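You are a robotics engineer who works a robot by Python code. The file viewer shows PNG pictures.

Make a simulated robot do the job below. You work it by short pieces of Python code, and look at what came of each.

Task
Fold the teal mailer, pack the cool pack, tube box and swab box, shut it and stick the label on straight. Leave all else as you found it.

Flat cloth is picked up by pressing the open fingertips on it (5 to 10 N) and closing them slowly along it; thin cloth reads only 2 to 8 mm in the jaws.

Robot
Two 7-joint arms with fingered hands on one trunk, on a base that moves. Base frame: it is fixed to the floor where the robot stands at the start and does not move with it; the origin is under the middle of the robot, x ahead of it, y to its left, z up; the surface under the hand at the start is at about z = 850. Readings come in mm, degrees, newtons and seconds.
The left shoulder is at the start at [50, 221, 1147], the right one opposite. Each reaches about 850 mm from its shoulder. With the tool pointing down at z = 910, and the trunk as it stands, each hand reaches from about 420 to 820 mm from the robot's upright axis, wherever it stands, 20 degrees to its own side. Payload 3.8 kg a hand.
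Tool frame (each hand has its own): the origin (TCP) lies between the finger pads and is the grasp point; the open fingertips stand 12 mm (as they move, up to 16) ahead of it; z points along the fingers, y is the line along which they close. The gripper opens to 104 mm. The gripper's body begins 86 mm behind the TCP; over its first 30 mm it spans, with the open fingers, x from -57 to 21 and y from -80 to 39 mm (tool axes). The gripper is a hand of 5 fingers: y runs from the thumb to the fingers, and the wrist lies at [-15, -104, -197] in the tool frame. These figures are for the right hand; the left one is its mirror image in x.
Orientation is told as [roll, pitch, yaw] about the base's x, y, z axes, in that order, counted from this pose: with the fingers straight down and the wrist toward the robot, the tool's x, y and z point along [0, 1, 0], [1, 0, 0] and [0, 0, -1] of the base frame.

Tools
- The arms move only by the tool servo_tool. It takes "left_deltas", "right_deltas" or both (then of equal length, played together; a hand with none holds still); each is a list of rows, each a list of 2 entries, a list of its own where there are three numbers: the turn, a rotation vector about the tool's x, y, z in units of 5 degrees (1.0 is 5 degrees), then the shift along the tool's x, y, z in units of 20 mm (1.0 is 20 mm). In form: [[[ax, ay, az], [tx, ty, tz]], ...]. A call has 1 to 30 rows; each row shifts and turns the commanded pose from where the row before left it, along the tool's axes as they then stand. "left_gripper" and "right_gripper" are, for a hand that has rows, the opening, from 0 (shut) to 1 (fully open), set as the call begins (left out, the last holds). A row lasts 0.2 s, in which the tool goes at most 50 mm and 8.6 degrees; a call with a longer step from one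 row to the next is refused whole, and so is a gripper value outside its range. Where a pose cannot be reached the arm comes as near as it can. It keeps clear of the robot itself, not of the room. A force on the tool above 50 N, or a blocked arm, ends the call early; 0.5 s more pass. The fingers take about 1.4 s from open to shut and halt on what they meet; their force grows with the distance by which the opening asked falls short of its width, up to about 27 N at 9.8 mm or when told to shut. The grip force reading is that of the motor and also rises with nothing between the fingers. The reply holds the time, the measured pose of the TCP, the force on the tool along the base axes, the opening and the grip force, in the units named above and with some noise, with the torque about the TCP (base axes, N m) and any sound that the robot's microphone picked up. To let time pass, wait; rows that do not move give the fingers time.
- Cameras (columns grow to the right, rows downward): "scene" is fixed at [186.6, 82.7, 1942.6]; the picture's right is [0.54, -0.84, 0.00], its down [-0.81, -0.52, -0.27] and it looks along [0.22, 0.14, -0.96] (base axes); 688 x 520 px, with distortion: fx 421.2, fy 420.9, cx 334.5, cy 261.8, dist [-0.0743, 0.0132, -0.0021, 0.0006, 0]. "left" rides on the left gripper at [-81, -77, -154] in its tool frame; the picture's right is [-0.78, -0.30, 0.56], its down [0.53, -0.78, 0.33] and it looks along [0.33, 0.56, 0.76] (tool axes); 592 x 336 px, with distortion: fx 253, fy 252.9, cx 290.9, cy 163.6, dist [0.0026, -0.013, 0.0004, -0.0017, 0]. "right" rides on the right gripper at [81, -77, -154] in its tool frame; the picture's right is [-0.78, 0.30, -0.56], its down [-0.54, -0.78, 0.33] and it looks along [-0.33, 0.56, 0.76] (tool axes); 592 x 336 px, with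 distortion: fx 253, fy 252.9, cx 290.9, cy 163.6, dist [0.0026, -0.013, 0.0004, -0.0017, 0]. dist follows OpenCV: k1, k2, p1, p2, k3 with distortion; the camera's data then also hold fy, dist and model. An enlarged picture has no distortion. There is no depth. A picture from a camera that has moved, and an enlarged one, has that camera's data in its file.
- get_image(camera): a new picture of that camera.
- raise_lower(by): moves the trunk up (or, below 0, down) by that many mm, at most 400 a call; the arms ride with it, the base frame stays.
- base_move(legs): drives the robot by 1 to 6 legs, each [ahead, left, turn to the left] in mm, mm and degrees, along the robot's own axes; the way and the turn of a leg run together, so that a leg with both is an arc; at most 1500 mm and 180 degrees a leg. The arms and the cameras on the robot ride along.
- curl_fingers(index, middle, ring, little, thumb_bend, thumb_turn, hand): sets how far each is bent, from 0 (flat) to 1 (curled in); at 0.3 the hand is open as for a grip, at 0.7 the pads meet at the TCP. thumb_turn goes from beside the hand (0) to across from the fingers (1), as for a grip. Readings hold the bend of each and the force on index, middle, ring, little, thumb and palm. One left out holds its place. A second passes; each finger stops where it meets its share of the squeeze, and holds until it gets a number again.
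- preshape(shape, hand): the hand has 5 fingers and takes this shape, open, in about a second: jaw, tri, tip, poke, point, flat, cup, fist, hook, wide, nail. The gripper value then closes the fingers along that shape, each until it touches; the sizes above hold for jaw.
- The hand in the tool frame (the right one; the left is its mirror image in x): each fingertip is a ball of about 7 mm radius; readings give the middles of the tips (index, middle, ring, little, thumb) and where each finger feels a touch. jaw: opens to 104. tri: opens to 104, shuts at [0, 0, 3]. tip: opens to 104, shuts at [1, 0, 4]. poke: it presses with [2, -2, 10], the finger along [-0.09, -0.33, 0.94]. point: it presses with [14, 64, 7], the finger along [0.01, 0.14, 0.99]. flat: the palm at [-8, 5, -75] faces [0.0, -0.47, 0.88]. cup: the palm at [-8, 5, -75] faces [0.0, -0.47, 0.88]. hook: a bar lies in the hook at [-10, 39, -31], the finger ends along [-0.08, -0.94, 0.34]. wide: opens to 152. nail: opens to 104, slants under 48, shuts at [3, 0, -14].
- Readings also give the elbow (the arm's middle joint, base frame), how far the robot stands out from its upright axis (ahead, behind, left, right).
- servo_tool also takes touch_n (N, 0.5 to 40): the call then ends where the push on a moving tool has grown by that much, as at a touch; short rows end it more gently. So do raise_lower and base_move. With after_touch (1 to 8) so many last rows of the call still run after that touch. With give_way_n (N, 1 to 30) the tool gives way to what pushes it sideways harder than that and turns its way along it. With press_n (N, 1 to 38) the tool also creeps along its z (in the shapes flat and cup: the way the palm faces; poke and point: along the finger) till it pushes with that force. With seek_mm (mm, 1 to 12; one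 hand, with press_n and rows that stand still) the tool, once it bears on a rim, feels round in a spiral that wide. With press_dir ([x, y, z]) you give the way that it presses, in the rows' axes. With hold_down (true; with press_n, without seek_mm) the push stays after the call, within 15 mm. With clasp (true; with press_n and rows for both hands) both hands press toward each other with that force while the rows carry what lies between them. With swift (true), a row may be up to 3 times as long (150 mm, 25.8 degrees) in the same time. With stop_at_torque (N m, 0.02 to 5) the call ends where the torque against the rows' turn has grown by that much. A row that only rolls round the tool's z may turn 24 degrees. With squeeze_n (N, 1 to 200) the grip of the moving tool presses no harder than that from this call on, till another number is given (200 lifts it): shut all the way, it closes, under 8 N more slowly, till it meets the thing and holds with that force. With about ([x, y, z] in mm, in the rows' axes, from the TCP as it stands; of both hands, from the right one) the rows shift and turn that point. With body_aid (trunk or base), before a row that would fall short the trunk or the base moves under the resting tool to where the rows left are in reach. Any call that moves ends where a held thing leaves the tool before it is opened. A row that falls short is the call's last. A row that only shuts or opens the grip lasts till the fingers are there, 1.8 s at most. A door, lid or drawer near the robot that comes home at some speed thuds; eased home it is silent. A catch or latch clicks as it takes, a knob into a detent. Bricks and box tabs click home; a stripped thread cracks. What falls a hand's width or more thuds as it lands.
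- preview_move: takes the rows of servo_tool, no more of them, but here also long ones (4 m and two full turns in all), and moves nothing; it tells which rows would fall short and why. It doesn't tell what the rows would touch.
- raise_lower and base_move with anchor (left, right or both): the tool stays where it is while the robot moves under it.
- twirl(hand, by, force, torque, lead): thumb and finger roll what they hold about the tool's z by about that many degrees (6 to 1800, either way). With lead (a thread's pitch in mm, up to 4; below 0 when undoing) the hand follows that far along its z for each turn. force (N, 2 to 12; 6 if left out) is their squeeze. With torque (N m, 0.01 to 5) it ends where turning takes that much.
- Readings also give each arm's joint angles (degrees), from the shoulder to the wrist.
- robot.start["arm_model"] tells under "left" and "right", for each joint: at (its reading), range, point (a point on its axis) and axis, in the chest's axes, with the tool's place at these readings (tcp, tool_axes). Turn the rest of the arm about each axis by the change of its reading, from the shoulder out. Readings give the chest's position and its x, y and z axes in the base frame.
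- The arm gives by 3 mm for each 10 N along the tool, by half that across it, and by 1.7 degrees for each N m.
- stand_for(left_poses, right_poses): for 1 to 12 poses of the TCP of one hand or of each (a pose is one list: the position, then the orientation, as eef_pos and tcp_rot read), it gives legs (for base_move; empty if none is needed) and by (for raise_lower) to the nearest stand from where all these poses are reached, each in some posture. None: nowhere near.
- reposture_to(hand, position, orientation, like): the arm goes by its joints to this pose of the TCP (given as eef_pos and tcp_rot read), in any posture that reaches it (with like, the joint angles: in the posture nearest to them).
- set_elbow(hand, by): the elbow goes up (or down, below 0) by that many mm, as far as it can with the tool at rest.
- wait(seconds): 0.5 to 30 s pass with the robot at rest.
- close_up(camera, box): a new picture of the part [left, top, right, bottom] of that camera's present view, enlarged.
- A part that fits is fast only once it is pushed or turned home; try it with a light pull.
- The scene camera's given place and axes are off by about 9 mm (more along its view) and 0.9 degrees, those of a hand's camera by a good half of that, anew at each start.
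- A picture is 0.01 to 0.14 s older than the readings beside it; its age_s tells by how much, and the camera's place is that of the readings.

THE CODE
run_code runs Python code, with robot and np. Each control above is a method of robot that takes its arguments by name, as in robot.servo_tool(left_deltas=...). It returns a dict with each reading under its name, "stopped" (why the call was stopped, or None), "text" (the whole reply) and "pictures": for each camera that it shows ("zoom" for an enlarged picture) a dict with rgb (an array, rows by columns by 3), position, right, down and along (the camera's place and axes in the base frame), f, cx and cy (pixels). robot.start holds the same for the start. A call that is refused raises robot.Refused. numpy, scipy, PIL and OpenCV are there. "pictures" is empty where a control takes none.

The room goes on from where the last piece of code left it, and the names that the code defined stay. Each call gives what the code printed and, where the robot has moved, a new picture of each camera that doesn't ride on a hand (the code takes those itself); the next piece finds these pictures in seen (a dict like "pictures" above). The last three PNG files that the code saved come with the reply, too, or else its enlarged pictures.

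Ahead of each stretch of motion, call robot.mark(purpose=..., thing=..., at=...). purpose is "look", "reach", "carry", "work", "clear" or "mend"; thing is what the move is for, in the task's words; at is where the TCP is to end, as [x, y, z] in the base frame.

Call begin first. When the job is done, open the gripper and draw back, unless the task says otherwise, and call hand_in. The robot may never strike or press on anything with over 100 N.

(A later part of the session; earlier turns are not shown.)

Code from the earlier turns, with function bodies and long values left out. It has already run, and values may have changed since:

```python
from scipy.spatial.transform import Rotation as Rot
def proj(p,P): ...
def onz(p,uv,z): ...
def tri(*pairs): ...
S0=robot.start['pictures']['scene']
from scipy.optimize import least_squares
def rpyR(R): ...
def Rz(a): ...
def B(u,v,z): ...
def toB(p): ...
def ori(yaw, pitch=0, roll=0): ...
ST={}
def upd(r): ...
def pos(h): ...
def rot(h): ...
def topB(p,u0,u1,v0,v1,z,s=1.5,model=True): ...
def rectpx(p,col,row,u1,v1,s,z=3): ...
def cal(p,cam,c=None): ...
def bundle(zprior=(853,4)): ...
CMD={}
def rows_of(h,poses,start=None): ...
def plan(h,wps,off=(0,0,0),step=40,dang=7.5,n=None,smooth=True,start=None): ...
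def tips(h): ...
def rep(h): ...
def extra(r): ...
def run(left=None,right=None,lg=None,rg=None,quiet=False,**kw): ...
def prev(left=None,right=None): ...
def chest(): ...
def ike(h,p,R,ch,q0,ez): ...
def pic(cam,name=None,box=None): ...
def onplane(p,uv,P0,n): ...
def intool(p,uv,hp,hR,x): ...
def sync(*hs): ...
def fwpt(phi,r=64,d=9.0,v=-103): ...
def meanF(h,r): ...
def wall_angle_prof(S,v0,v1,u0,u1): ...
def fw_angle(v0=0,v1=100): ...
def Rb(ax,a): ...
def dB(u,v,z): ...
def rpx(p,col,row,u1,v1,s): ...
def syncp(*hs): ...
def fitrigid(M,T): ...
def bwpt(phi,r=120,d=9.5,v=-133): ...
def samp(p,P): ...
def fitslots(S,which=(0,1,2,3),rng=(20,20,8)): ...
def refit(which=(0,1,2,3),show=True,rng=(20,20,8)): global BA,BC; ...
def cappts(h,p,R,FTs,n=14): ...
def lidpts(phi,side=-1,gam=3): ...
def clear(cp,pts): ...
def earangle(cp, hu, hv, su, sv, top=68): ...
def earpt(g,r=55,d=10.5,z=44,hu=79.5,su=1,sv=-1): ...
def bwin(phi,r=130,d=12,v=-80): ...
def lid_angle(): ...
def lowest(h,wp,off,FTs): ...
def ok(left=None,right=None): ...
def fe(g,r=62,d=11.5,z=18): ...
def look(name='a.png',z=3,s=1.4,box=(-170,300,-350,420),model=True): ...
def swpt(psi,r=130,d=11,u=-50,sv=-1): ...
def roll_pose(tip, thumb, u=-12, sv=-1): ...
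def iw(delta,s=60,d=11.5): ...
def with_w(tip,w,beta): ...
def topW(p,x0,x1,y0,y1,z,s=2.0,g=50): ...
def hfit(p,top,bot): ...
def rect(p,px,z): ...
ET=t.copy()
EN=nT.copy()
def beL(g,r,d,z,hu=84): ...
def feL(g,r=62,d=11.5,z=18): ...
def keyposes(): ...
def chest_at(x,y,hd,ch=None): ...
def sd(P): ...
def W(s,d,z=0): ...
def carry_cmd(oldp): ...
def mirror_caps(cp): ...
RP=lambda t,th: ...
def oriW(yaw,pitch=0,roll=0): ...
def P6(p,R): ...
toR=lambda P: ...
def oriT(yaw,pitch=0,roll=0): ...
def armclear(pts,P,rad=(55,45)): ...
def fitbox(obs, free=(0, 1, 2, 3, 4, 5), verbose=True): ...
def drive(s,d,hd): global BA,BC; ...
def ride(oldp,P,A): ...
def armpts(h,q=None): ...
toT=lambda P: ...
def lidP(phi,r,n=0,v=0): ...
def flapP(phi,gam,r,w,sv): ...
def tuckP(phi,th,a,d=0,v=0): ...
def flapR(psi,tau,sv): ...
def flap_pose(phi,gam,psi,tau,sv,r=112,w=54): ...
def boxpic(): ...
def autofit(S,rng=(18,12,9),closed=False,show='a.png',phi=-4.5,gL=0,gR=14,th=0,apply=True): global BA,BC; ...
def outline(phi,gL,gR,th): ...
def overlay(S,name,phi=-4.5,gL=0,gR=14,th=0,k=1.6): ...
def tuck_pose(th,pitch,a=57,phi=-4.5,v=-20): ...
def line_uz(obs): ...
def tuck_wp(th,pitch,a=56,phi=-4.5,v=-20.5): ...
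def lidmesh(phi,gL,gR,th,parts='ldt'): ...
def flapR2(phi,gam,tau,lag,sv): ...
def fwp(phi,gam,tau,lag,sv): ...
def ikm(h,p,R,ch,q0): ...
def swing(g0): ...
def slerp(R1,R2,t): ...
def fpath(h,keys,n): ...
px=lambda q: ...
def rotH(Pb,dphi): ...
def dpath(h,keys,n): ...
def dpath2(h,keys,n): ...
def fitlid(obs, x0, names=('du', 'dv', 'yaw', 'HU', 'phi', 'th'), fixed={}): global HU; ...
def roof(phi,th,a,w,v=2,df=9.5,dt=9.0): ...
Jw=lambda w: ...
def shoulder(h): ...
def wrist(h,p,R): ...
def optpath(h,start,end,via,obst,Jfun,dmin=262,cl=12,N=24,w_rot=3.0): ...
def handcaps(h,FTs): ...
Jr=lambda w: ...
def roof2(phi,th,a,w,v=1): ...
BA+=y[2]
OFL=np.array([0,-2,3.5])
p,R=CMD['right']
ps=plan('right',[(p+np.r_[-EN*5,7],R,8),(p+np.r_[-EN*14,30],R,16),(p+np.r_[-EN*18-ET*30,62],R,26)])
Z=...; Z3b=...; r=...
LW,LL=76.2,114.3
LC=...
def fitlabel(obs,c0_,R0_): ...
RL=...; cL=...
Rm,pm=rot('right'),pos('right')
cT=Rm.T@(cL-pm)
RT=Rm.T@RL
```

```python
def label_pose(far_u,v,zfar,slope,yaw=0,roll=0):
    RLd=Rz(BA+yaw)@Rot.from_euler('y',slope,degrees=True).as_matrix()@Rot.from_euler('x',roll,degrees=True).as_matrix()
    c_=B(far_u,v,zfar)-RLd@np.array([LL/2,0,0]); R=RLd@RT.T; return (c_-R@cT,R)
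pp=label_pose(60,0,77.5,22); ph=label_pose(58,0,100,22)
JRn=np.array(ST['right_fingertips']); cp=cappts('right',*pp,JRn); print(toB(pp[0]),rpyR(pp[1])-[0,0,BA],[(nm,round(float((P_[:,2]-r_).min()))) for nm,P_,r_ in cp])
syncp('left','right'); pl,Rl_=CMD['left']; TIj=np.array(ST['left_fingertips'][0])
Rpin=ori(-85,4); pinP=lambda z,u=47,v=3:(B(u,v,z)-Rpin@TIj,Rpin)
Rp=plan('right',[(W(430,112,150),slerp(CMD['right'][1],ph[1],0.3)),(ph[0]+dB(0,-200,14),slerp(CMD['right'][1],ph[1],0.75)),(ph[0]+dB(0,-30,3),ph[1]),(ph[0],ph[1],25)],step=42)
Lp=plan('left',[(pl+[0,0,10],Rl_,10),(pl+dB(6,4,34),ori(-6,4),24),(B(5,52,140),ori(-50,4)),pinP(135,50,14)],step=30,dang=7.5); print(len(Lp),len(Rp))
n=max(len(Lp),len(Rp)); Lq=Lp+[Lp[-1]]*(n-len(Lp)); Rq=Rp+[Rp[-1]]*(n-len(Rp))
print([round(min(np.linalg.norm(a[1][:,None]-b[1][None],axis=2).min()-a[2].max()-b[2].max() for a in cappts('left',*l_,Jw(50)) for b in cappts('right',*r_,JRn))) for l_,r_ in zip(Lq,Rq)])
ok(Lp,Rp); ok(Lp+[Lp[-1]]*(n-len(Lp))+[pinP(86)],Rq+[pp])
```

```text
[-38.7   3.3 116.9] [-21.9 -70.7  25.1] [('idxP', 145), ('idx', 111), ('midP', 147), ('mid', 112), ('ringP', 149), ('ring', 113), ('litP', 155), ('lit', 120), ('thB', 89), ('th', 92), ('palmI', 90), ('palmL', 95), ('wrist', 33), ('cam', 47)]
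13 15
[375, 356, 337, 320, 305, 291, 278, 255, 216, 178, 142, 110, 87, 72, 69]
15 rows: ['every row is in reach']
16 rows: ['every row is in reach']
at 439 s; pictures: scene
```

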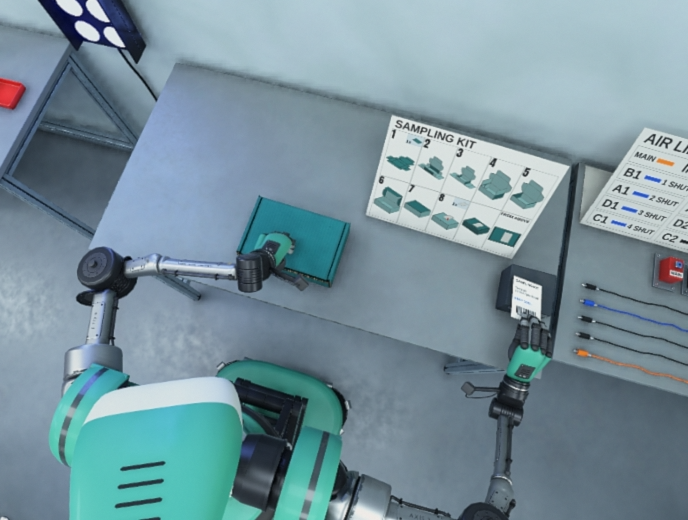

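```python
k=7
r=run(Lq[:k],Rq[:k],lg=50/104); print(r.get('left_touch'),r.get('right_touch'))
S=boxpic(); overlay(S,'a.png',90,90,90,88); L=pic('left','b.png'); Z=pic('right','c.png')
```

```text
left t 441.7 tcpB [-10.2  44.6 136.8] err [-2.5  1.9 -0.5] rot [  0.1   4.5 -25.8] F(B) [0.5 0.2 0. ] w 50.3 ff [0.1, 0.0, 0.1, 0.1, 0.0, 0.0] q [ 85.  37. -67.  99.  73. -75.  16.]
right t 441.7 tcpB [ -43.5 -300.8  153. ] err [-2.1  1.6  1. ] rot [-12.9 -74.   31.6] F(B) [ 0.3  0.2 -0.7] w 0.0 ff [4.8, 1.5, 0.6, 0.1, 7.1, 0.0] q [ 49.  90. -80. 130. 108.  66. -46.]
  >> left joints allow a turn about the tool's z of: [100.0, -160.0]
  >> right joints allow a turn about the tool's z of: [90.0, -150.0]
None [[7.5, -1.5, 4.1], [-9.8, -1.5, 1.6], [-27.1, -3.7, -0.4], None, [-0.7, -1.7, 2.9]]
at 442 s; pictures: scene, a.png, b.png, c.png
```

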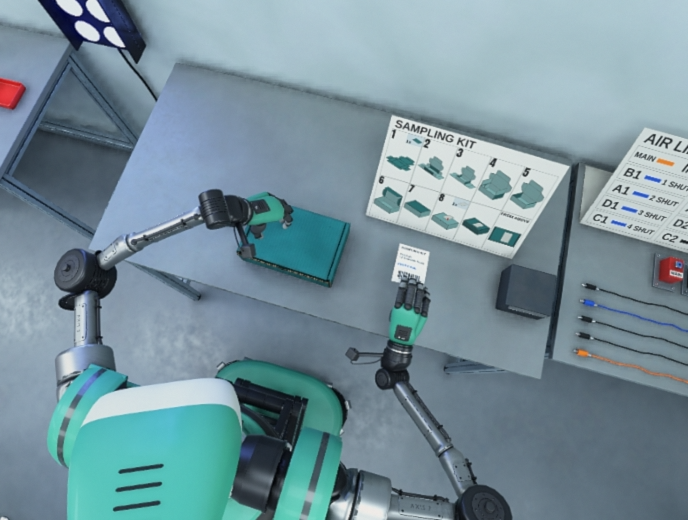

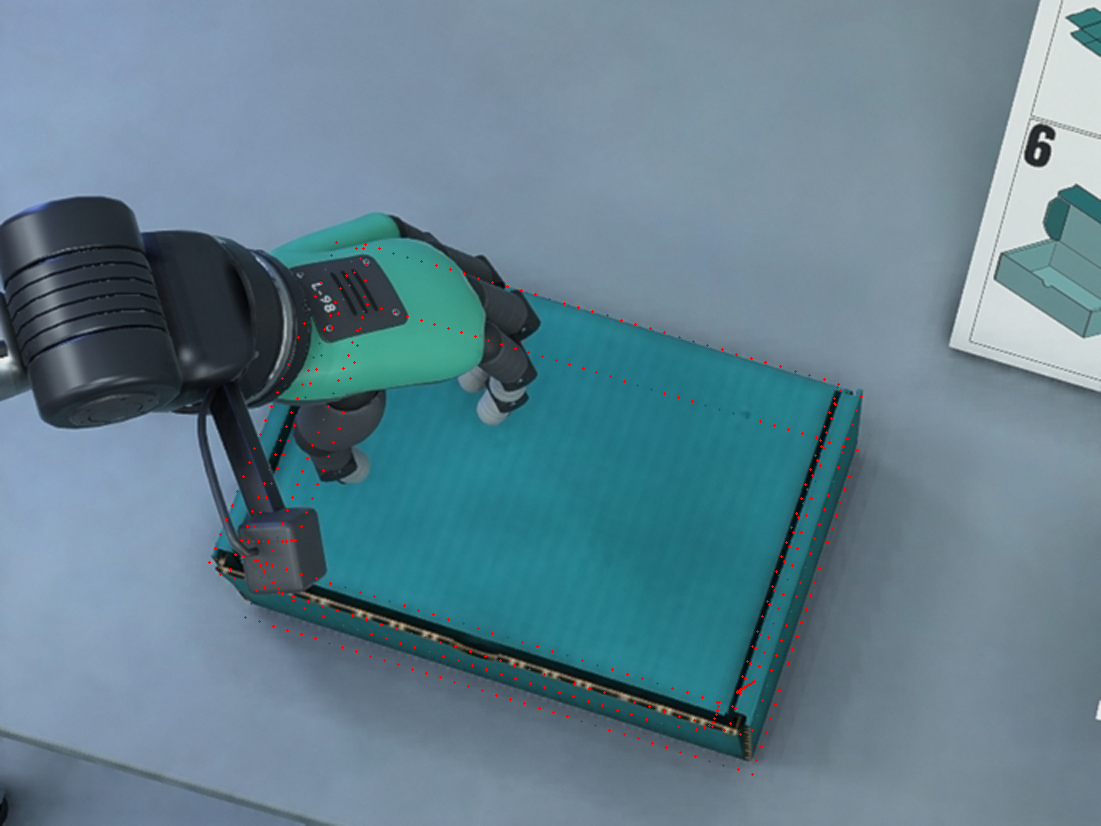

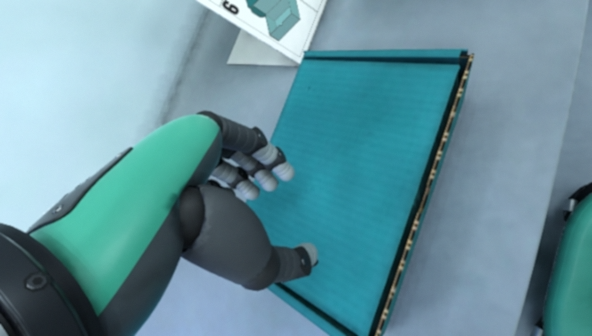

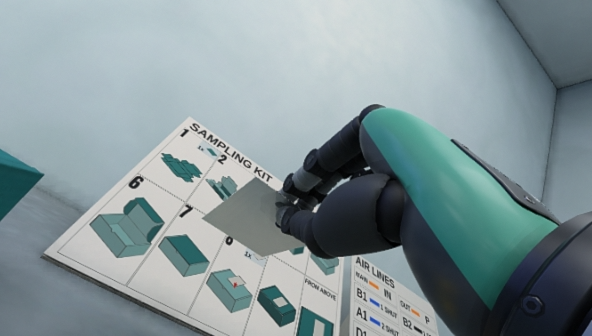

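```python
def edgefit(S,along,ts,rng,z,kind):
    out=[]
    for t_ in ts:
        xs=np.arange(rng[0],rng[1],0.25); P=np.array([B(x,t_,z) if along=='v' else B(t_,x,z) for x in xs]); c_=samp(S,P)
        if kind=='dark': g=-np.convolve(c_[:,1],np.ones(5)/5,'same'); g[:3]=g[-3:]=-999
        elif kind=='tan': g=np.convolve(c_[:,0]-c_[:,2],np.ones(5)/5,'same'); g[:3]=g[-3:]=-999
        else: g=np.abs(np.gradient(np.convolve(c_[:,0]-c_[:,1],np.ones(5)/5,'same'))); g[:4]=g[-4:]=0
        out.append(xs[np.argmax(g)])
    a=np.polyfit(ts,out,1); ang=np.degrees(np.arctan(a[0]))*(-1 if along=='v' else 1); return round(a[1],1),round(ang,2),round(np.std(out-np.polyval(a,ts)),2)
print('back',edgefit(S,'v',np.arange(-110,20,4),(78,96),77,'edge'),'front wall',edgefit(S,'v',np.r_[np.arange(-115,-20,3),np.arange(20,75,3)],(-92,-76),76,'tan'),'right gap',edgefit(S,'u',np.arange(-65,78,4),(-124,-110),78,'dark'),'left gap',edgefit(S,'u',np.arange(-25,5,3),(108,124),78,'dark'))
r=run(Lq[k:],Rq[k:],lg=50/104); print(r.get('left_touch'),r.get('right_touch'))
S=boxpic(); overlay(S,'a.png',90,90,90,88); L=pic('left','b.png'); Z=pic('right','c.png',[100,100,400,300])
```

```text
back (np.float64(85.7), np.float64(-0.48), np.float64(0.12)) front wall (np.float64(-82.5), np.float64(-0.49), np.float64(0.17)) right gap (np.float64(-116.4), np.float64(-0.38), np.float64(0.11)) left gap (np.float64(115.1), np.float64(-9.12), np.float64(2.37))
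left t 444.0 tcpB [ 51.8  46.4 140.3] err [-1.6  0.1 -1. ] rot [ -0.2   4.3 -69.5] F(B) [-0.2  0.7  0.2] w 50.3 ff [0.1, 0.0, 0.0, 0.1, 0.0, 0.0] q [ 90.  20. -63.  59.  95. -85. -50.]
right t 444.0 tcpB [-43.1   3.3 142.1] err [-2.4  0.1  2.7] rot [-21.5 -70.7  40.3] F(B) [-0.2  0.7  0. ] w 0.0 ff [5.0, 1.6, 0.8, 0.0, 7.3, 0.0] q [ 55.  31. -85. 120. 120.  81. -96.]
  >> left joints allow a turn about the tool's z of: [20.0, -180.0]
  >> right joints allow a turn about the tool's z of: [120.0, -70.0]
None [[7.3, -0.1, 3.9], [-9.8, -2.4, 2.4], [-26.8, -4.5, 0.1], None, [-0.1, -2.4, 2.6]]
at 444 s; pictures: scene, a.png, b.png, c.png
```

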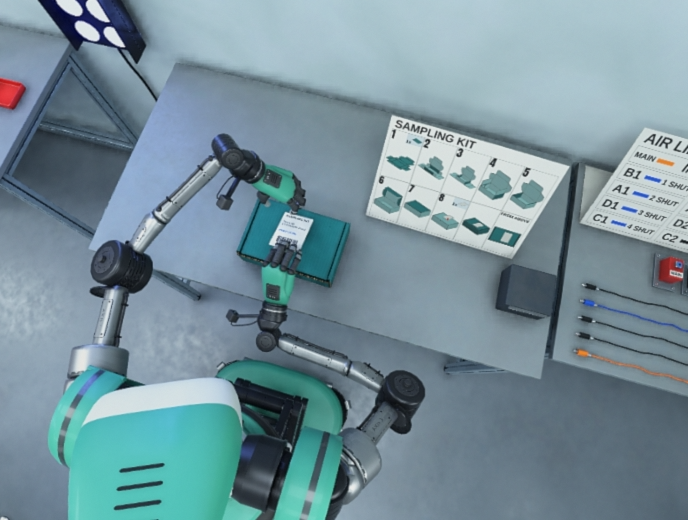

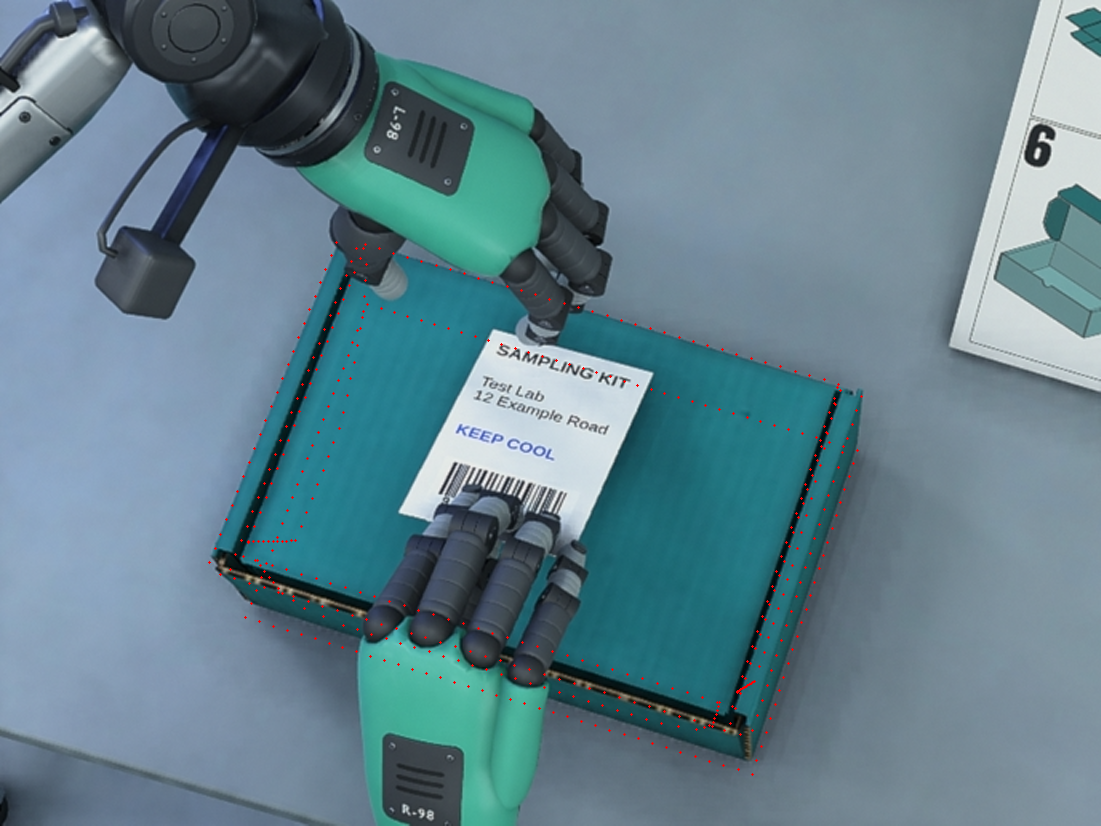

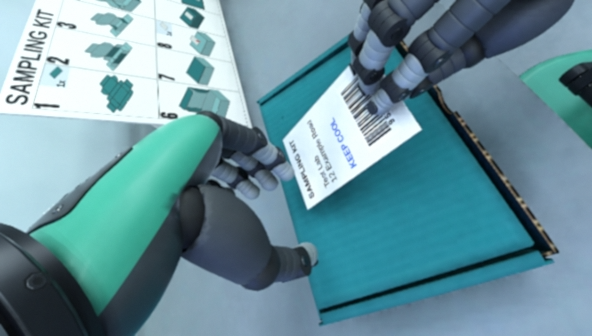

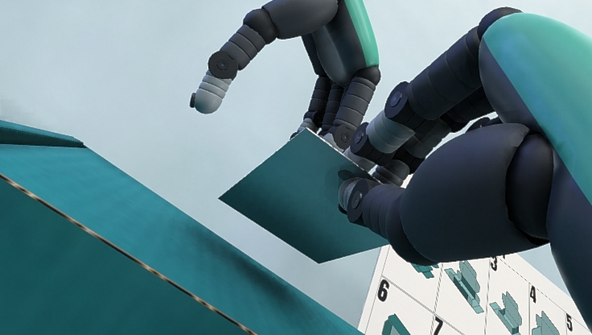

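```python
BA+=-0.47; BC=B(0,0.3,0)
cL,RL=fitlabel([(S,'fL',px((492,330))),(S,'fR',px((653,373))),(S,'nL',px((399,512))),(Z,'nL',(307,127)),(Z,'fL',(218,198)),(Z,'fR',(319,263)),(L,'fL',(308,209)),(L,'fR',(283,139)),(L,'nL',(422,129))],pos('right')+rot('right')@cT,rot('right')@RT)
print('ypr',Rot.from_matrix(Rz(BA).T@RL).as_euler('ZYX',degrees=True).round(1),[toB(cL+RL@LC[k]).round(1).tolist() for k in LC])
c2,R2=fitlabel([(S,'fL',px((492,330))),(S,'fR',px((653,373))),(S,'nL',px((399,512))),(Z,'nL',(307,127)),(Z,'fL',(218,198)),(Z,'fR',(319,263))],cL,RL)
print('ypr',Rot.from_matrix(Rz(BA).T@R2).as_euler('ZYX',degrees=True).round(1),[toB(c2+R2@LC[k]).round(1).tolist() for k in LC])
print('old',Rot.from_matrix(Rz(BA).T@rot('right')@RT).as_euler('ZYX',degrees=True).round(1),toB(pos('right')+rot('right')@(cT+RT@np.array([LL/2,0,0]))))
```

```text
res [-0.9 -1.1 -1.3 -1.2 -1.5 -0.7 -0.1  1.2  0.4  0.8  0.4  0.6  0.3 -1.2  0.4 -0.3 -0.4 -1. ]
ypr [ 0.5 22.1 -2.2] [[55.4, 40.1, 101.2], [57.1, -36.0, 103.9], [-48.8, -36.9, 146.8], [-50.5, 39.2, 144.1]]
res [-0.8 -0.6 -1.1 -0.8 -1.2 -0.5  0.8  1.   0.7  0.9  0.7  0.8]
ypr [ 0.7 22.4 -2.1] [[54.8, 39.8, 101.3], [56.8, -36.3, 103.9], [-48.9, -37.5, 147.4], [-50.8, 38.6, 144.8]]
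old [ 0.5 22.   0.2] [ 55.6   0.3 102.6]
at 444 s; pictures: none, as the robot has not moved
```

```python
Rm,pm=rot('right'),pos('right'); cT=Rm.T@(cL-pm); RT=Rm.T@RL
dRr=CMD['right'][1]@Rm.T; eR=pos('right')-CMD['right'][0]; eL=pos('left')-CMD['left'][0]
def lp(z): p,R=label_pose(59,0,z,21.5); return (p-eR,dRr@R)
Rp=[lp(z) for z in (92,83,78.5,76.8,76.8)]
Lp=[(pinP(z,48,v)[0]-eL,Rpin) for z,v in ((128,10),(117,5),(106,2),(99,1),(96,1))]
robot.mark(purpose='work',thing='label, laid straight on the lid',at=[float(x) for x in Rp[-1][0]])
if ok(Lp,Rp):
    r=run(Lp,Rp,lg=50/104); print(r.get('left_touch'),r.get('right_touch'),toB(tips('left'))[:2])
    S=boxpic(); overlay(S,'a.png',90,90,90,88); L=pic('left','b.png',[240,40,480,260]); Z=pic('right','c.png',[100,100,400,300])
    print([toB(pos('right')+rot('right')@(cT+RT@LC[k_])).round(1).tolist() for k_ in LC])
```

```text
5 rows: ['every row is in reach']
left t 446.0 tcpB [ 52.2  32.  102.7] err [-0.5 -1.2 -0.7] rot [ -0.2   4.3 -69.4] F(B) [ 0.2  0.1 -1. ] w 50.3 ff [0.0, 0.0, 0.1, 0.1, 0.1, 0.1] q [ 86.  18. -64.  58.  94. -82. -50.]
right t 446.0 tcpB [-40.3   2.6 113.7] err [-1.9  1.2  0.9] rot [-15.6 -71.9  33.6] F(B) [-1.1 -0.4 -0.4] w 0.0 ff [5.1, 1.6, 0.8, 0.1, 7.4, 0.1] q [ 53.  30. -87. 115. 116.  82. -91.]
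  >> left joints allow a turn about the tool's z of: [20.0, -170.0]
  >> right joints allow a turn about the tool's z of: [120.0, -80.0]
None [[7.6, -0.6, 3.8], [-9.6, -2.0, 3.3], [-26.3, -3.8, 0.7], None, [0.1, -2.5, 3.0]] [[49.1 -0.3 96.2]
 [66.7  1.6 96.1]]
[[59.3, 39.6, 74.9], [59.5, -36.6, 74.7], [-46.7, -37.0, 116.8], [-46.9, 39.2, 117.1]]
at 446 s; pictures: scene, a.png, b.png, c.png
```

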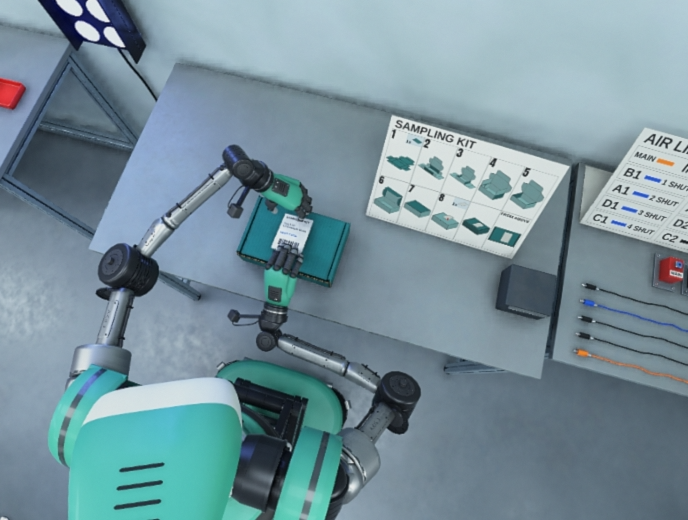

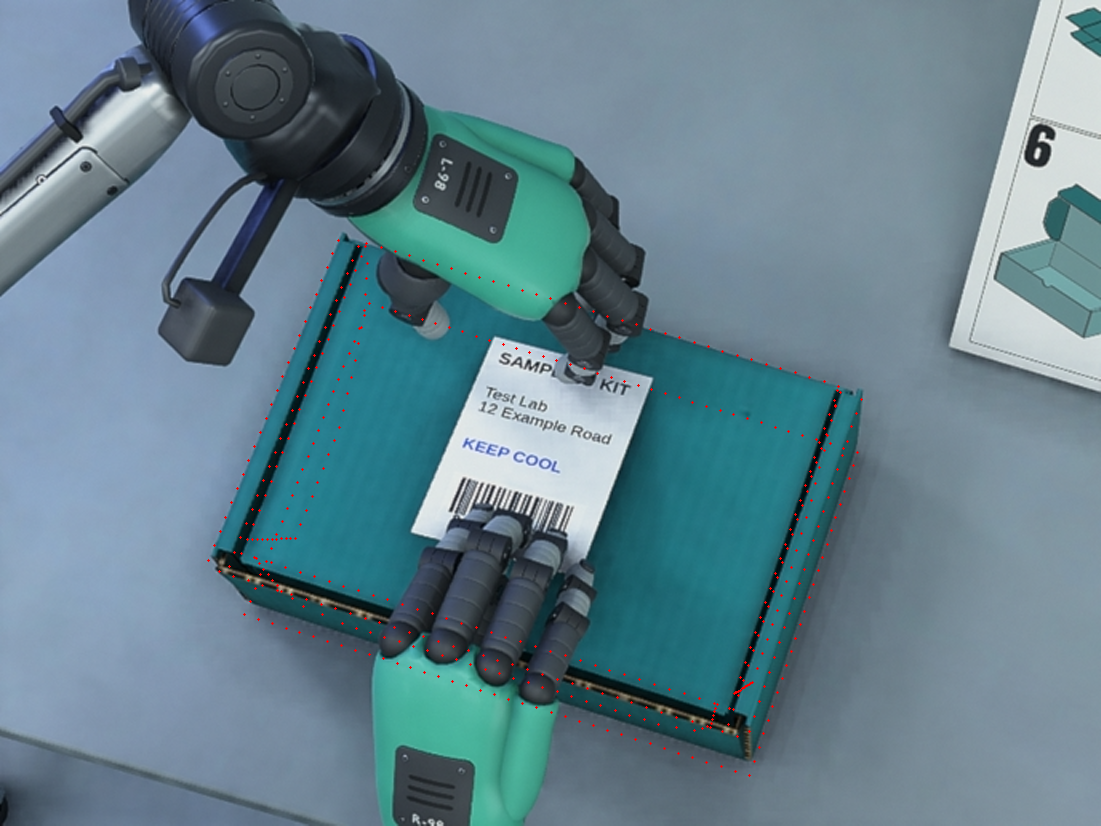

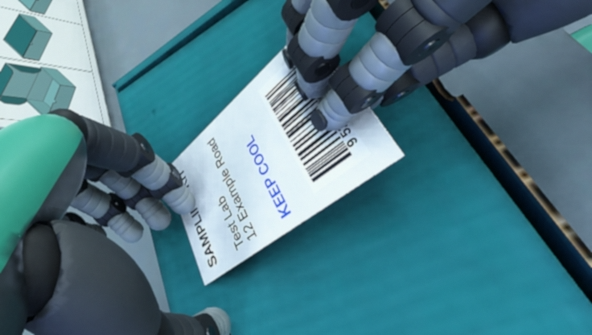

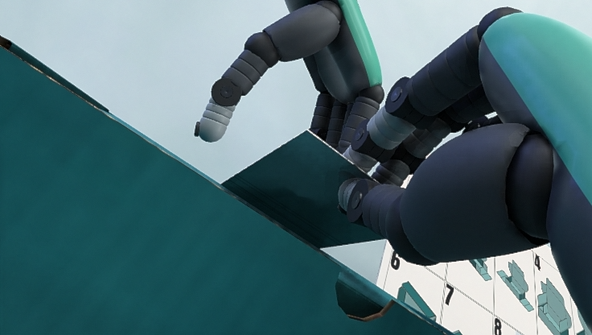

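```python
a,b=toB(onz(S,px((493,337)),927.5)),toB(onz(S,px((652,378)),927.5)); ang=np.degrees(np.arctan2(-(a-b)[0],(a-b)[1])); print(a,b,ang)
if abs(ang)<2 and abs((a+b)[1]/2)<5:
    p,R=CMD['left']
    r=run([(p-[0,0,3],R)]+[(p-[0,0,4],R)]*4,press_n=3,hold_down=True); print(r.get('left_touch'),toB(tips('left'))[:2],meanF('left',r))
    S=boxpic(); overlay(S,'a.png',90,90,90,88); L=pic('left','b.png',[240,40,480,260])
```

```text
[59.8 43.2 77.5] [ 63.3 -33.4  77.5] 2.60719923355827
at 446 s; pictures: none, as the robot has not moved
```

```python
c=proj(cal(S0,'scene'),B(20,0,80)); S2=pic('scene','a.png',[c[0]-57,c[1]-43,c[0]+57,c[1]+43])
print('far',edgefit(S2,'v',np.r_[np.arange(-31,-14,1.5),np.arange(22,39,1.5)],(56,70),77.5,'edge'),'back',edgefit(S2,'v',np.arange(-105,-35,3),(78,96),77,'edge'),'right gap',edgefit(S2,'u',np.arange(-40,70,4),(-124,-110),78,'dark'))
```

```text
far (np.float64(62.3), np.float64(2.36), np.float64(0.09)) back (np.float64(85.5), np.float64(0.09), np.float64(0.12)) right gap (np.float64(-117.0), np.float64(0.01), np.float64(0.06))
at 446 s; pictures: a.png
```

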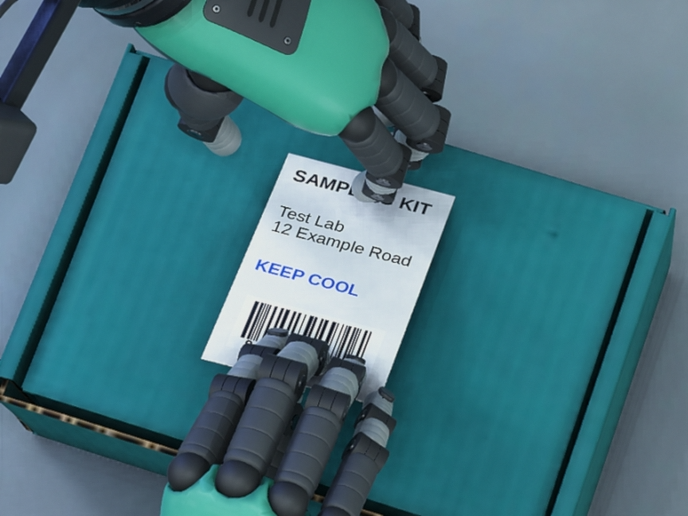

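```python
obs=[(S2,'fL',(288,153)),(S2,'fR',(455,196)),(S2,'nL',(201,358)),(Z,'nL',(307,129)),(L,'fL',(206,286)),(L,'fR',(171,164)),(L,'nL',(405,156))]
for o in (obs,obs[:4]):
    c2,R2=fitlabel(o,pos('right')+rot('right')@cT,rot('right')@RT)
    print('ypr',Rot.from_matrix(Rz(BA).T@R2).as_euler('ZYX',degrees=True).round(1),[toB(c2+R2@LC[k_]).round(1).tolist() for k_ in LC])
for nm,a,b in [('fL',(288,153),(206,286)),('fR',(455,196),(171,164)),('nL',(201,358),(405,156)),('box back right',(668,212),(114,86))]:
    X,e=tri((S2,a),(L,b)); print(nm,toB(X),np.round(e,1))
```

```text
res [ 0.7 -1.2  0.5  0.1 -0.2 -1.1 -0.8 -0.2  0.9 -2.1 -0.5  2.1  1.5 -1.2]
ypr [ 2.2 17.2  0.9] [[59.9, 41.6, 81.8], [62.4, -34.5, 80.6], [-46.7, -38.7, 114.5], [-49.2, 37.4, 115.6]]
res [ 0. -0. -0. -0.  0.  0. -0. -0.]
ypr [ 2.7 17.5  0.1] [[58.6, 42.0, 81.3], [62.2, -34.1, 81.2], [-46.7, -39.3, 115.6], [-50.3, 36.8, 115.7]]
fL [60.3 42.7 80.9] [1.5 1.5]
fR [ 60.7 -34.6  83.2] [0.7 0.7]
nL [-48.7  37.3 112.6] [0.8 0.8]
box back right [  86.  -124.2   81.3] [2.2 2.2]
at 446 s; pictures: none, as the robot has not moved
```

```python
p,R=CMD['right']; cc=B(6,1.5,98); Q=Rz(-2.3); pn=cc+Q@(p-cc)+dB(-1.5,-1.5,0)
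r=run(right=plan('right',[(pn,Q@R)],n=2)+[(pn,Q@R)]); print(r.get('right_touch'))
S2=pic('scene','a.png',[c[0]-57,c[1]-43,c[0]+57,c[1]+43])
print('far',edgefit(S2,'v',np.r_[np.arange(-33,-18,1.5),np.arange(20,35,1.5)],(52,68),80,'edge'),'back',edgefit(S2,'v',np.arange(-105,-35,3),(78,96),77,'edge'))
```

```text
right t 447.0 tcpB [-43.6   2.4 113.1] err [-3.8  0.7  0.3] rot [-15.6 -71.8  31. ] F(B) [ 0.3  0.  -0.7] w 0.0 ff [5.2, 1.4, 0.7, 0.1, 7.4, 0.0] q [ 52.  28. -87. 115. 116.  85. -93.]
  >> right joints allow a turn about the tool's z of: [120.0, -70.0]
[[7.4, -0.6, 3.9], [-10.3, -1.7, 4.1], [-27.5, -4.0, 1.0], None, [0.2, -1.9, 3.1]]
far (np.float64(58.1), np.float64(0.13), np.float64(0.11)) back (np.float64(85.6), np.float64(0.02), np.float64(0.12))
at 447 s; pictures: scene, a.png
```

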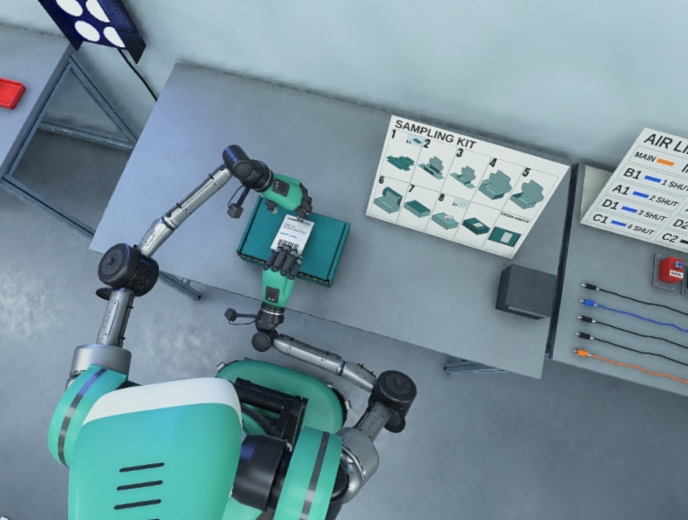

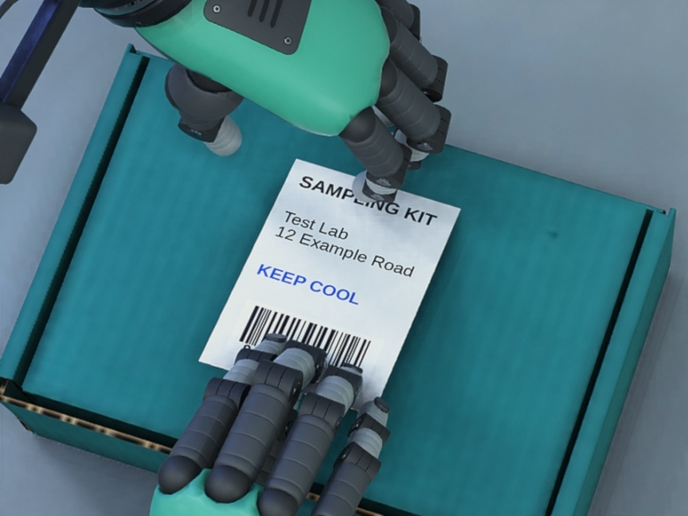

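```python
p,R=CMD['left']
r=run([(p+dB(-2,0,-2),R)]+[(p+dB(-2,0,-3),R)]*4,press_n=3,hold_down=True); print(r.get('left_touch'),toB(tips('left'))[:2],meanF('left',r))
S2=pic('scene','b.png',[c[0]-57,c[1]-43,c[0]+57,c[1]+43])
fe_=edgefit(S2,'v',np.r_[np.arange(-33,-18,1.5),np.arange(20,35,1.5)],(52,68),80,'edge'); print('far',fe_)
if abs(fe_[1])<1.2 and r.get('left_touch'):
    p,R=CMD['right']; bk=dB(-np.cos(np.radians(14)),0,np.sin(np.radians(14)))
    robot.mark(purpose='clear',thing='label',at=[float(x) for x in p+bk*45])
    ps=[(p+[0,0,2],R),(p+[0,0,4],R)]+[(p+[0,0,4]+bk*d_,R) for d_ in (7,16,28,45)]
    r=run(right=ps,rg=14/104,squeeze_n=200); print(r.get('right_touch'),r.get('left_touch'),toB(tips('left'))[:2],r['left_ft_force'])
    S2=pic('scene','a.png',[c[0]-57,c[1]-43,c[0]+57,c[1]+43]); L=pic('left','c.png',[240,40,480,260])
```

```text
left t 448.5 tcpB [50.7 32.2 98.1] err [ 0.2 -0.2  1.1] rot [ -0.2   4.2 -69.3] F(B) [ 1.3 -1.4  3.5] w 50.5 ff [2.6, 0.0, 0.0, 0.0, 0.0, 0.1] q [ 86.  19. -64.  59.  93. -81. -50.]
  >> left joints allow a turn about the tool's z of: [30.0, -170.0]
[[-9.8, 33.3, 10.7], None, None, None, None] [[48.3 -0.5 92.6]
 [65.2  1.8 91.5]] [ 0.6 -0.1  2.8]
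far (np.float64(58.2), np.float64(0.27), np.float64(0.1))
right t 450.1 tcpB [-86.9   1.4 128.6] err [-3.4 -0.3  0.9] rot [-15.7 -71.7  31.3] F(B) [-0.4  0.7 -0.7] w 14.3 ff [0.0, 0.1, 0.0, 0.0, 0.0, 0.0] q [ 50.  29. -89. 122. 113.  90. -98.]
  >> right joints allow a turn about the tool's z of: [100.0, -70.0]
None None [[47.3  2.1 90.7]
 [64.2  3.8 90.3]] [-0.3, -0.1, -0.3]
at 450 s; pictures: scene, b.png, a.png, c.png
```

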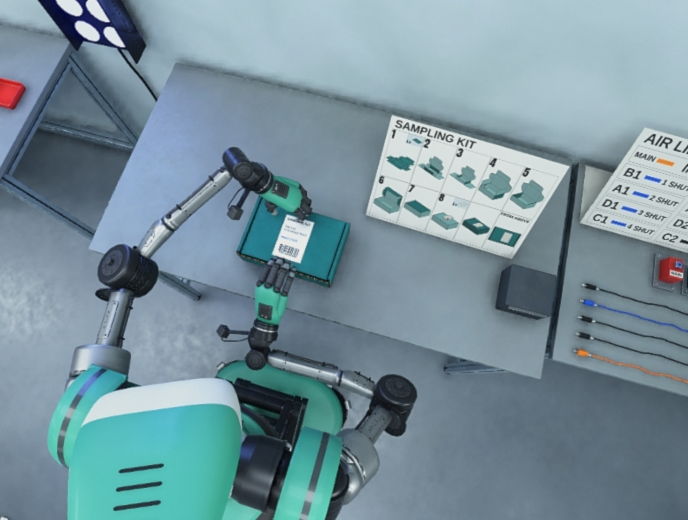

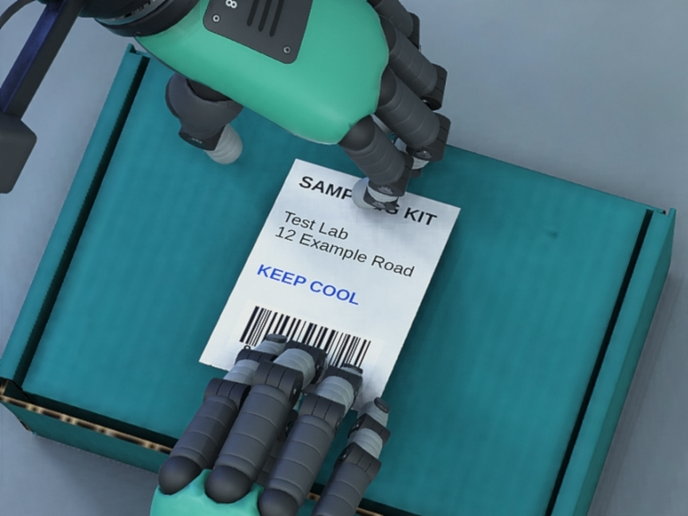

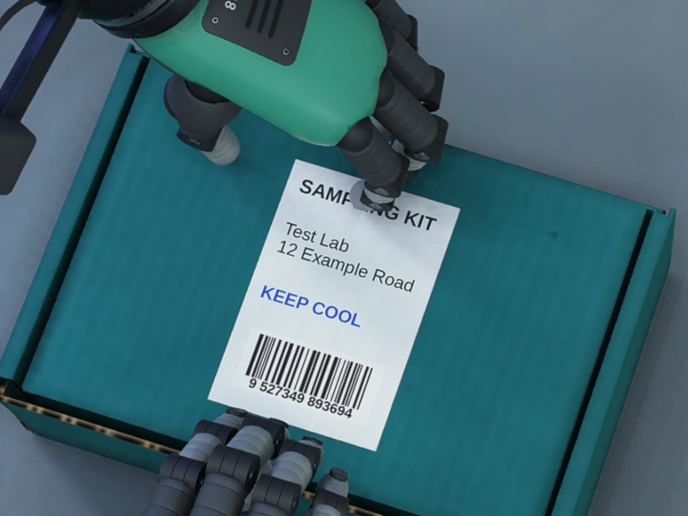

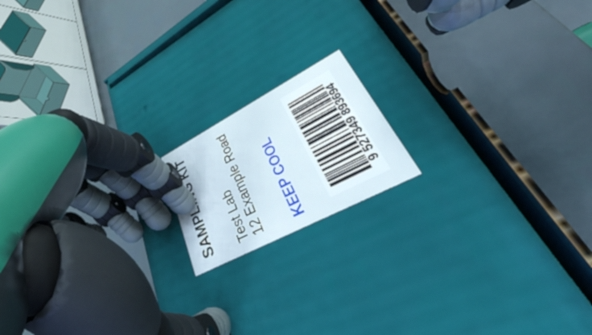

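```python
def labelcheck(name='a.png'):
    S2=pic('scene',name,[c[0]-57,c[1]-47,c[0]+57,c[1]+39])
    print('left side',edgefit(S2,'u',np.arange(-50,-10,2),(30,48),79,'edge'),'right side',edgefit(S2,'u',np.arange(-50,50,2),(-46,-28),79,'edge'),'near',edgefit(S2,'v',np.arange(-30,32,2),(-66,-46),78,'edge'),'lid right gap',edgefit(S2,'u',np.arange(-40,70,4),(-124,-110),78,'dark')); return S2
labelcheck(None)
p,R=CMD['right']; Rp=plan('right',[(B(-85,-60,145),R),(B(-55,-250,160),ori(8,-68,-6))],step=45)
syncp('left'); eL=pos('left')-CMD['left'][0]
Lp=plan('left',[pinP(95,42,1),pinP(95,0,0),pinP(91,-8,0)],n=len(Rp))
if ok(Lp,Rp):
    robot.mark(purpose='work',thing='label, pressed on',at=[float(x) for x in pinP(87,-8,0)[0]])
    r=run(Lp,Rp,lg=50/104,rg=1.0)
    p,R=CMD['left']
    r=run([(p-[0,0,3],R)]+[(p-[0,0,5],R)]*6,press_n=12); print(r.get('left_touch'),toB(tips('left'))[:3],meanF('left',r))
    S2=labelcheck(); L=pic('left','b.png',[200,40,520,280])
```

```text
left side (np.float64(38.2), np.float64(0.54), np.float64(0.06)) right side (np.float64(-38.5), np.float64(0.46), np.float64(0.08)) near (np.float64(-57.8), np.float64(0.97), np.float64(2.44)) lid right gap (np.float64(-117.0), np.float64(0.02), np.float64(0.05))
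6 rows: ['every row is in reach']
left t 451.9 tcpB [-3.1 30.9 94.8] err [ 1.8 -1.4 -2.5] rot [  0.    3.8 -69.4] F(B) [-1.2  1.2  1.4] w 50.3 ff [0.0, 0.0, 0.0, 0.0, 0.0, 0.1] q [ 80.  28. -63.  80.  92. -79. -40.]
right t 451.9 tcpB [ -62.1 -248.3  158.3] err [-7.1  1.7 -1.7] rot [ -5.2 -67.6  22.7] F(B) [-1.1 -0.2  0.6] w 96.0 ff [0.0, 0.0, 0.1, 0.0, 0.0, 0.0] q [ 50.  87. -79. 141. 122.  67. -62.]
  >> left joints allow a turn about the tool's z of: [60.0, -200.0]
  >> right joints allow a turn about the tool's z of: [150.0, -80.0]
left t 454.0 tcpB [-3.9 31.5 91.8] err [0.2 0.  4.1] rot [  0.5   2.8 -69.3] F(B) [ 1.4  0.7 13.8] w 48.4 ff [5.8, 7.9, 0.0, 0.1, 0.1, 0.1] q [ 80.  28. -62.  80.  92. -78. -41.]
  >> left joints allow a turn about the tool's z of: [60.0, -210.0]
[[-9.5, 33.7, 12.2], [13.1, 30.2, 12.0], None, None, None] [[-6.7  0.4 85. ]
 [10.6  1.  86.1]
 [27.8  0.7 91.2]] [ 0.7 -0.1 13.1]
left side (np.float64(38.3), np.float64(0.88), np.float64(0.07)) right side (np.float64(-38.5), np.float64(0.5), np.float64(0.08)) near (np.float64(-57.2), np.float64(0.21), np.float64(0.08)) lid right gap (np.float64(-117.0), np.float64(-0.0), np.float64(0.0))
at 455 s; pictures: scene, a.png, b.png
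```

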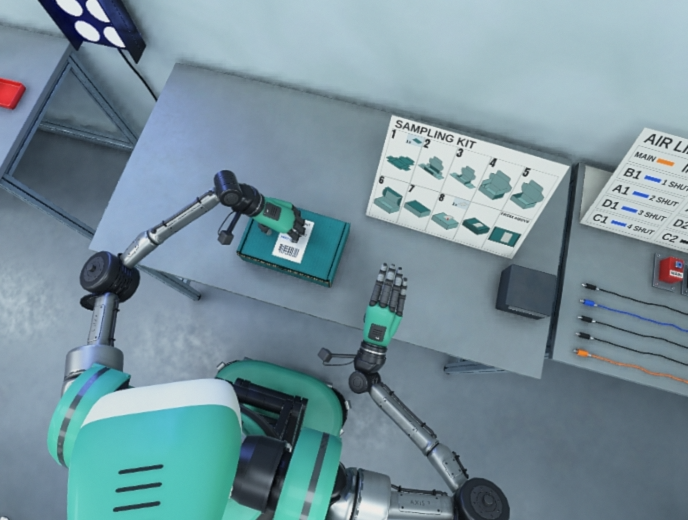

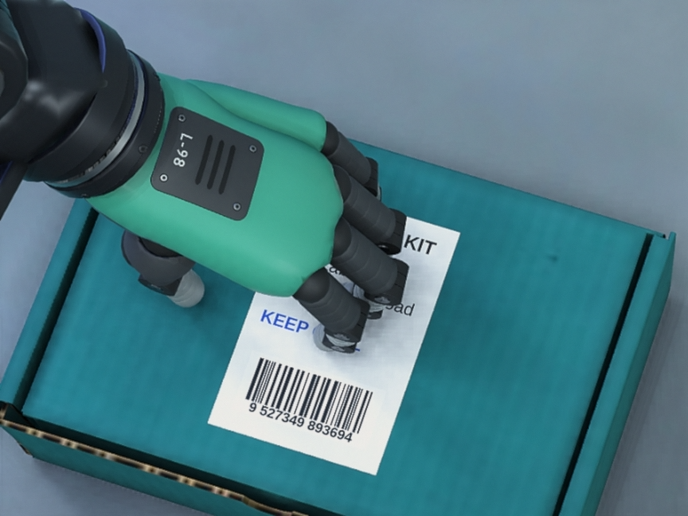

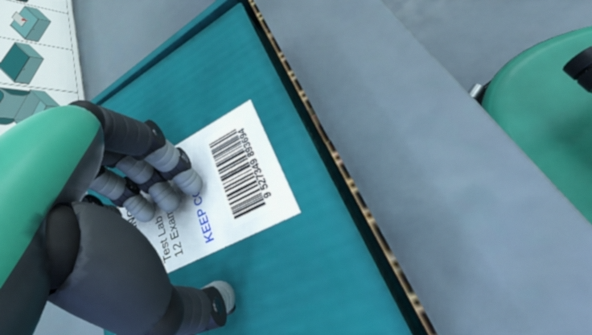

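```python
sync('left'); p,R=CMD['left']; p=p+[0,0,2.5]
ps=plan('left',[(p+dB(-36,0,-0.5),R)],step=9,start=(p,R))
r=run([(p,R)]+ps,press_n=6); print(r.get('left_touch'),toB(tips('left'))[:2],r['left_ft_force'])
S2=pic('scene','a.png',[c[0]-57,c[1]-47,c[0]+57,c[1]+39])
print('far',edgefit(S2,'v',np.arange(-34,0,2),(46,68),79,'edge'),'right side',edgefit(S2,'u',np.arange(-50,50,2),(-46,-28),79,'edge'),'back',edgefit(S2,'v',np.arange(-105,-35,3),(74,96),77,'edge'),'lid right gap',edgefit(S2,'u',np.arange(-40,70,4),(-124,-110),78,'dark'))
```

```text
left t 459.1 tcpB [-38.4  30.4  91.4] err [ 0.3 -0.1  1.7] rot [  0.4   3.4 -69.3] F(B) [ 1.8 -0.1  5.7] w 50.4 ff [0.1, 5.7, 0.1, 0.0, 0.0, 0.0] q [ 77.  33. -62.  91.  91. -78. -35.]
  >> left joints allow a turn about the tool's z of: [120.0, -210.0]
[None, [13.6, 32.4, 12.2], None, None, None] [[-40.8  -1.7  86.3]
 [-24.1  -1.3  86. ]] [1.8, 0.4, 5.7]
far (np.float64(58.2), np.float64(0.12), np.float64(0.05)) right side (np.float64(-38.4), np.float64(0.55), np.float64(0.08)) back (np.float64(85.6), np.float64(-0.02), np.float64(0.11)) lid right gap (np.float64(-117.0), np.float64(-0.0), np.float64(0.0))
at 459 s; pictures: scene, a.png
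```

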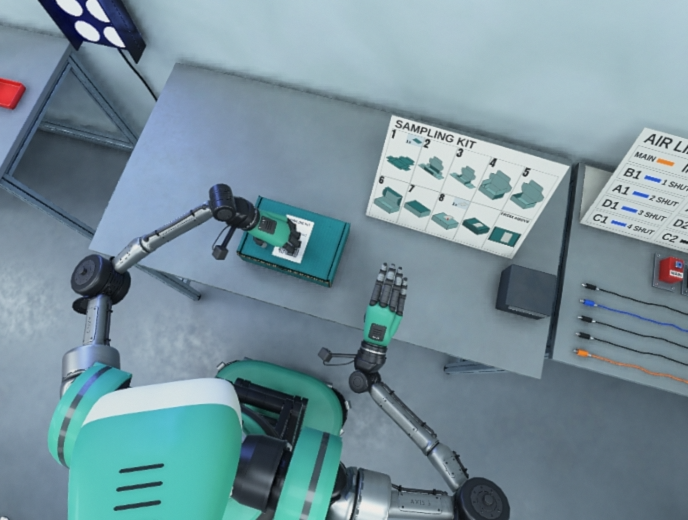

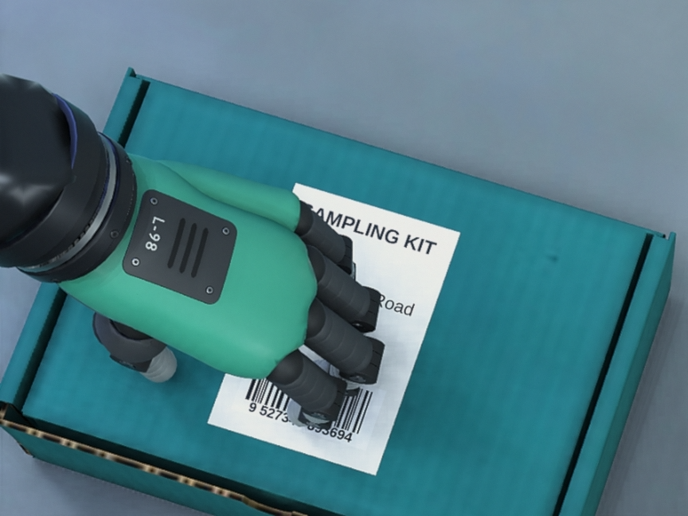

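```python
p,R=CMD['left']; m0=toB(tips('left'))[1]
def at(u,v): return p+dB(u-m0[0],v-m0[1],(u-m0[0])*0.02)
pts=[(-42,-10),(-42,-25),(43,-25),(43,25),(-42,25),(-42,8)]
ps=plan('left',[(at(*q),R) for q in pts],step=17); print(len(ps))
if ok(ps):
    r=run(ps,press_n=8); print(r.get('left_touch'),toB(tips('left'))[:2],r['left_ft_force'])
    S2=pic('scene','a.png',[c[0]-57,c[1]-47,c[0]+57,c[1]+39])
    print('far',edgefit(S2,'v',np.arange(-34,20,2),(46,68),79,'edge'),'right side',edgefit(S2,'u',np.arange(-50,50,2),(-46,-28),79,'edge'),'back',edgefit(S2,'v',np.arange(-105,-35,3),(74,96),77,'edge'),'lid right gap',edgefit(S2,'u',np.arange(-40,70,4),(-124,-110),78,'dark'))
```

```text
16
16 rows: ['every row is in reach']
left t 465.4 tcpB [-57.8  43.   89.6] err [-0.   0.4  2.5] rot [  0.2   3.5 -69.4] F(B) [-0.2  3.1  8.5] w 48.4 ff [2.9, 4.8, 0.0, 0.0, 0.0, 0.1] q [ 73.  36. -58.  96.  90. -79. -33.]
  >> left joints allow a turn about the tool's z of: [130.0, -200.0]
[[-1.7, 32.5, 11.1], [14.5, 27.6, 11.1], None, None, None] [[-60.2  12.9  83.9]
 [-44.2  14.3  84.5]] [-1.0, 2.9, 8.5]
far (np.float64(58.3), np.float64(0.33), np.float64(0.07)) right side (np.float64(-38.4), np.float64(0.67), np.float64(0.07)) back (np.float64(85.8), np.float64(-0.05), np.float64(0.09)) lid right gap (np.float64(-117.0), np.float64(0.0), np.float64(0.05))
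at 466 s; pictures: scene, a.png
```

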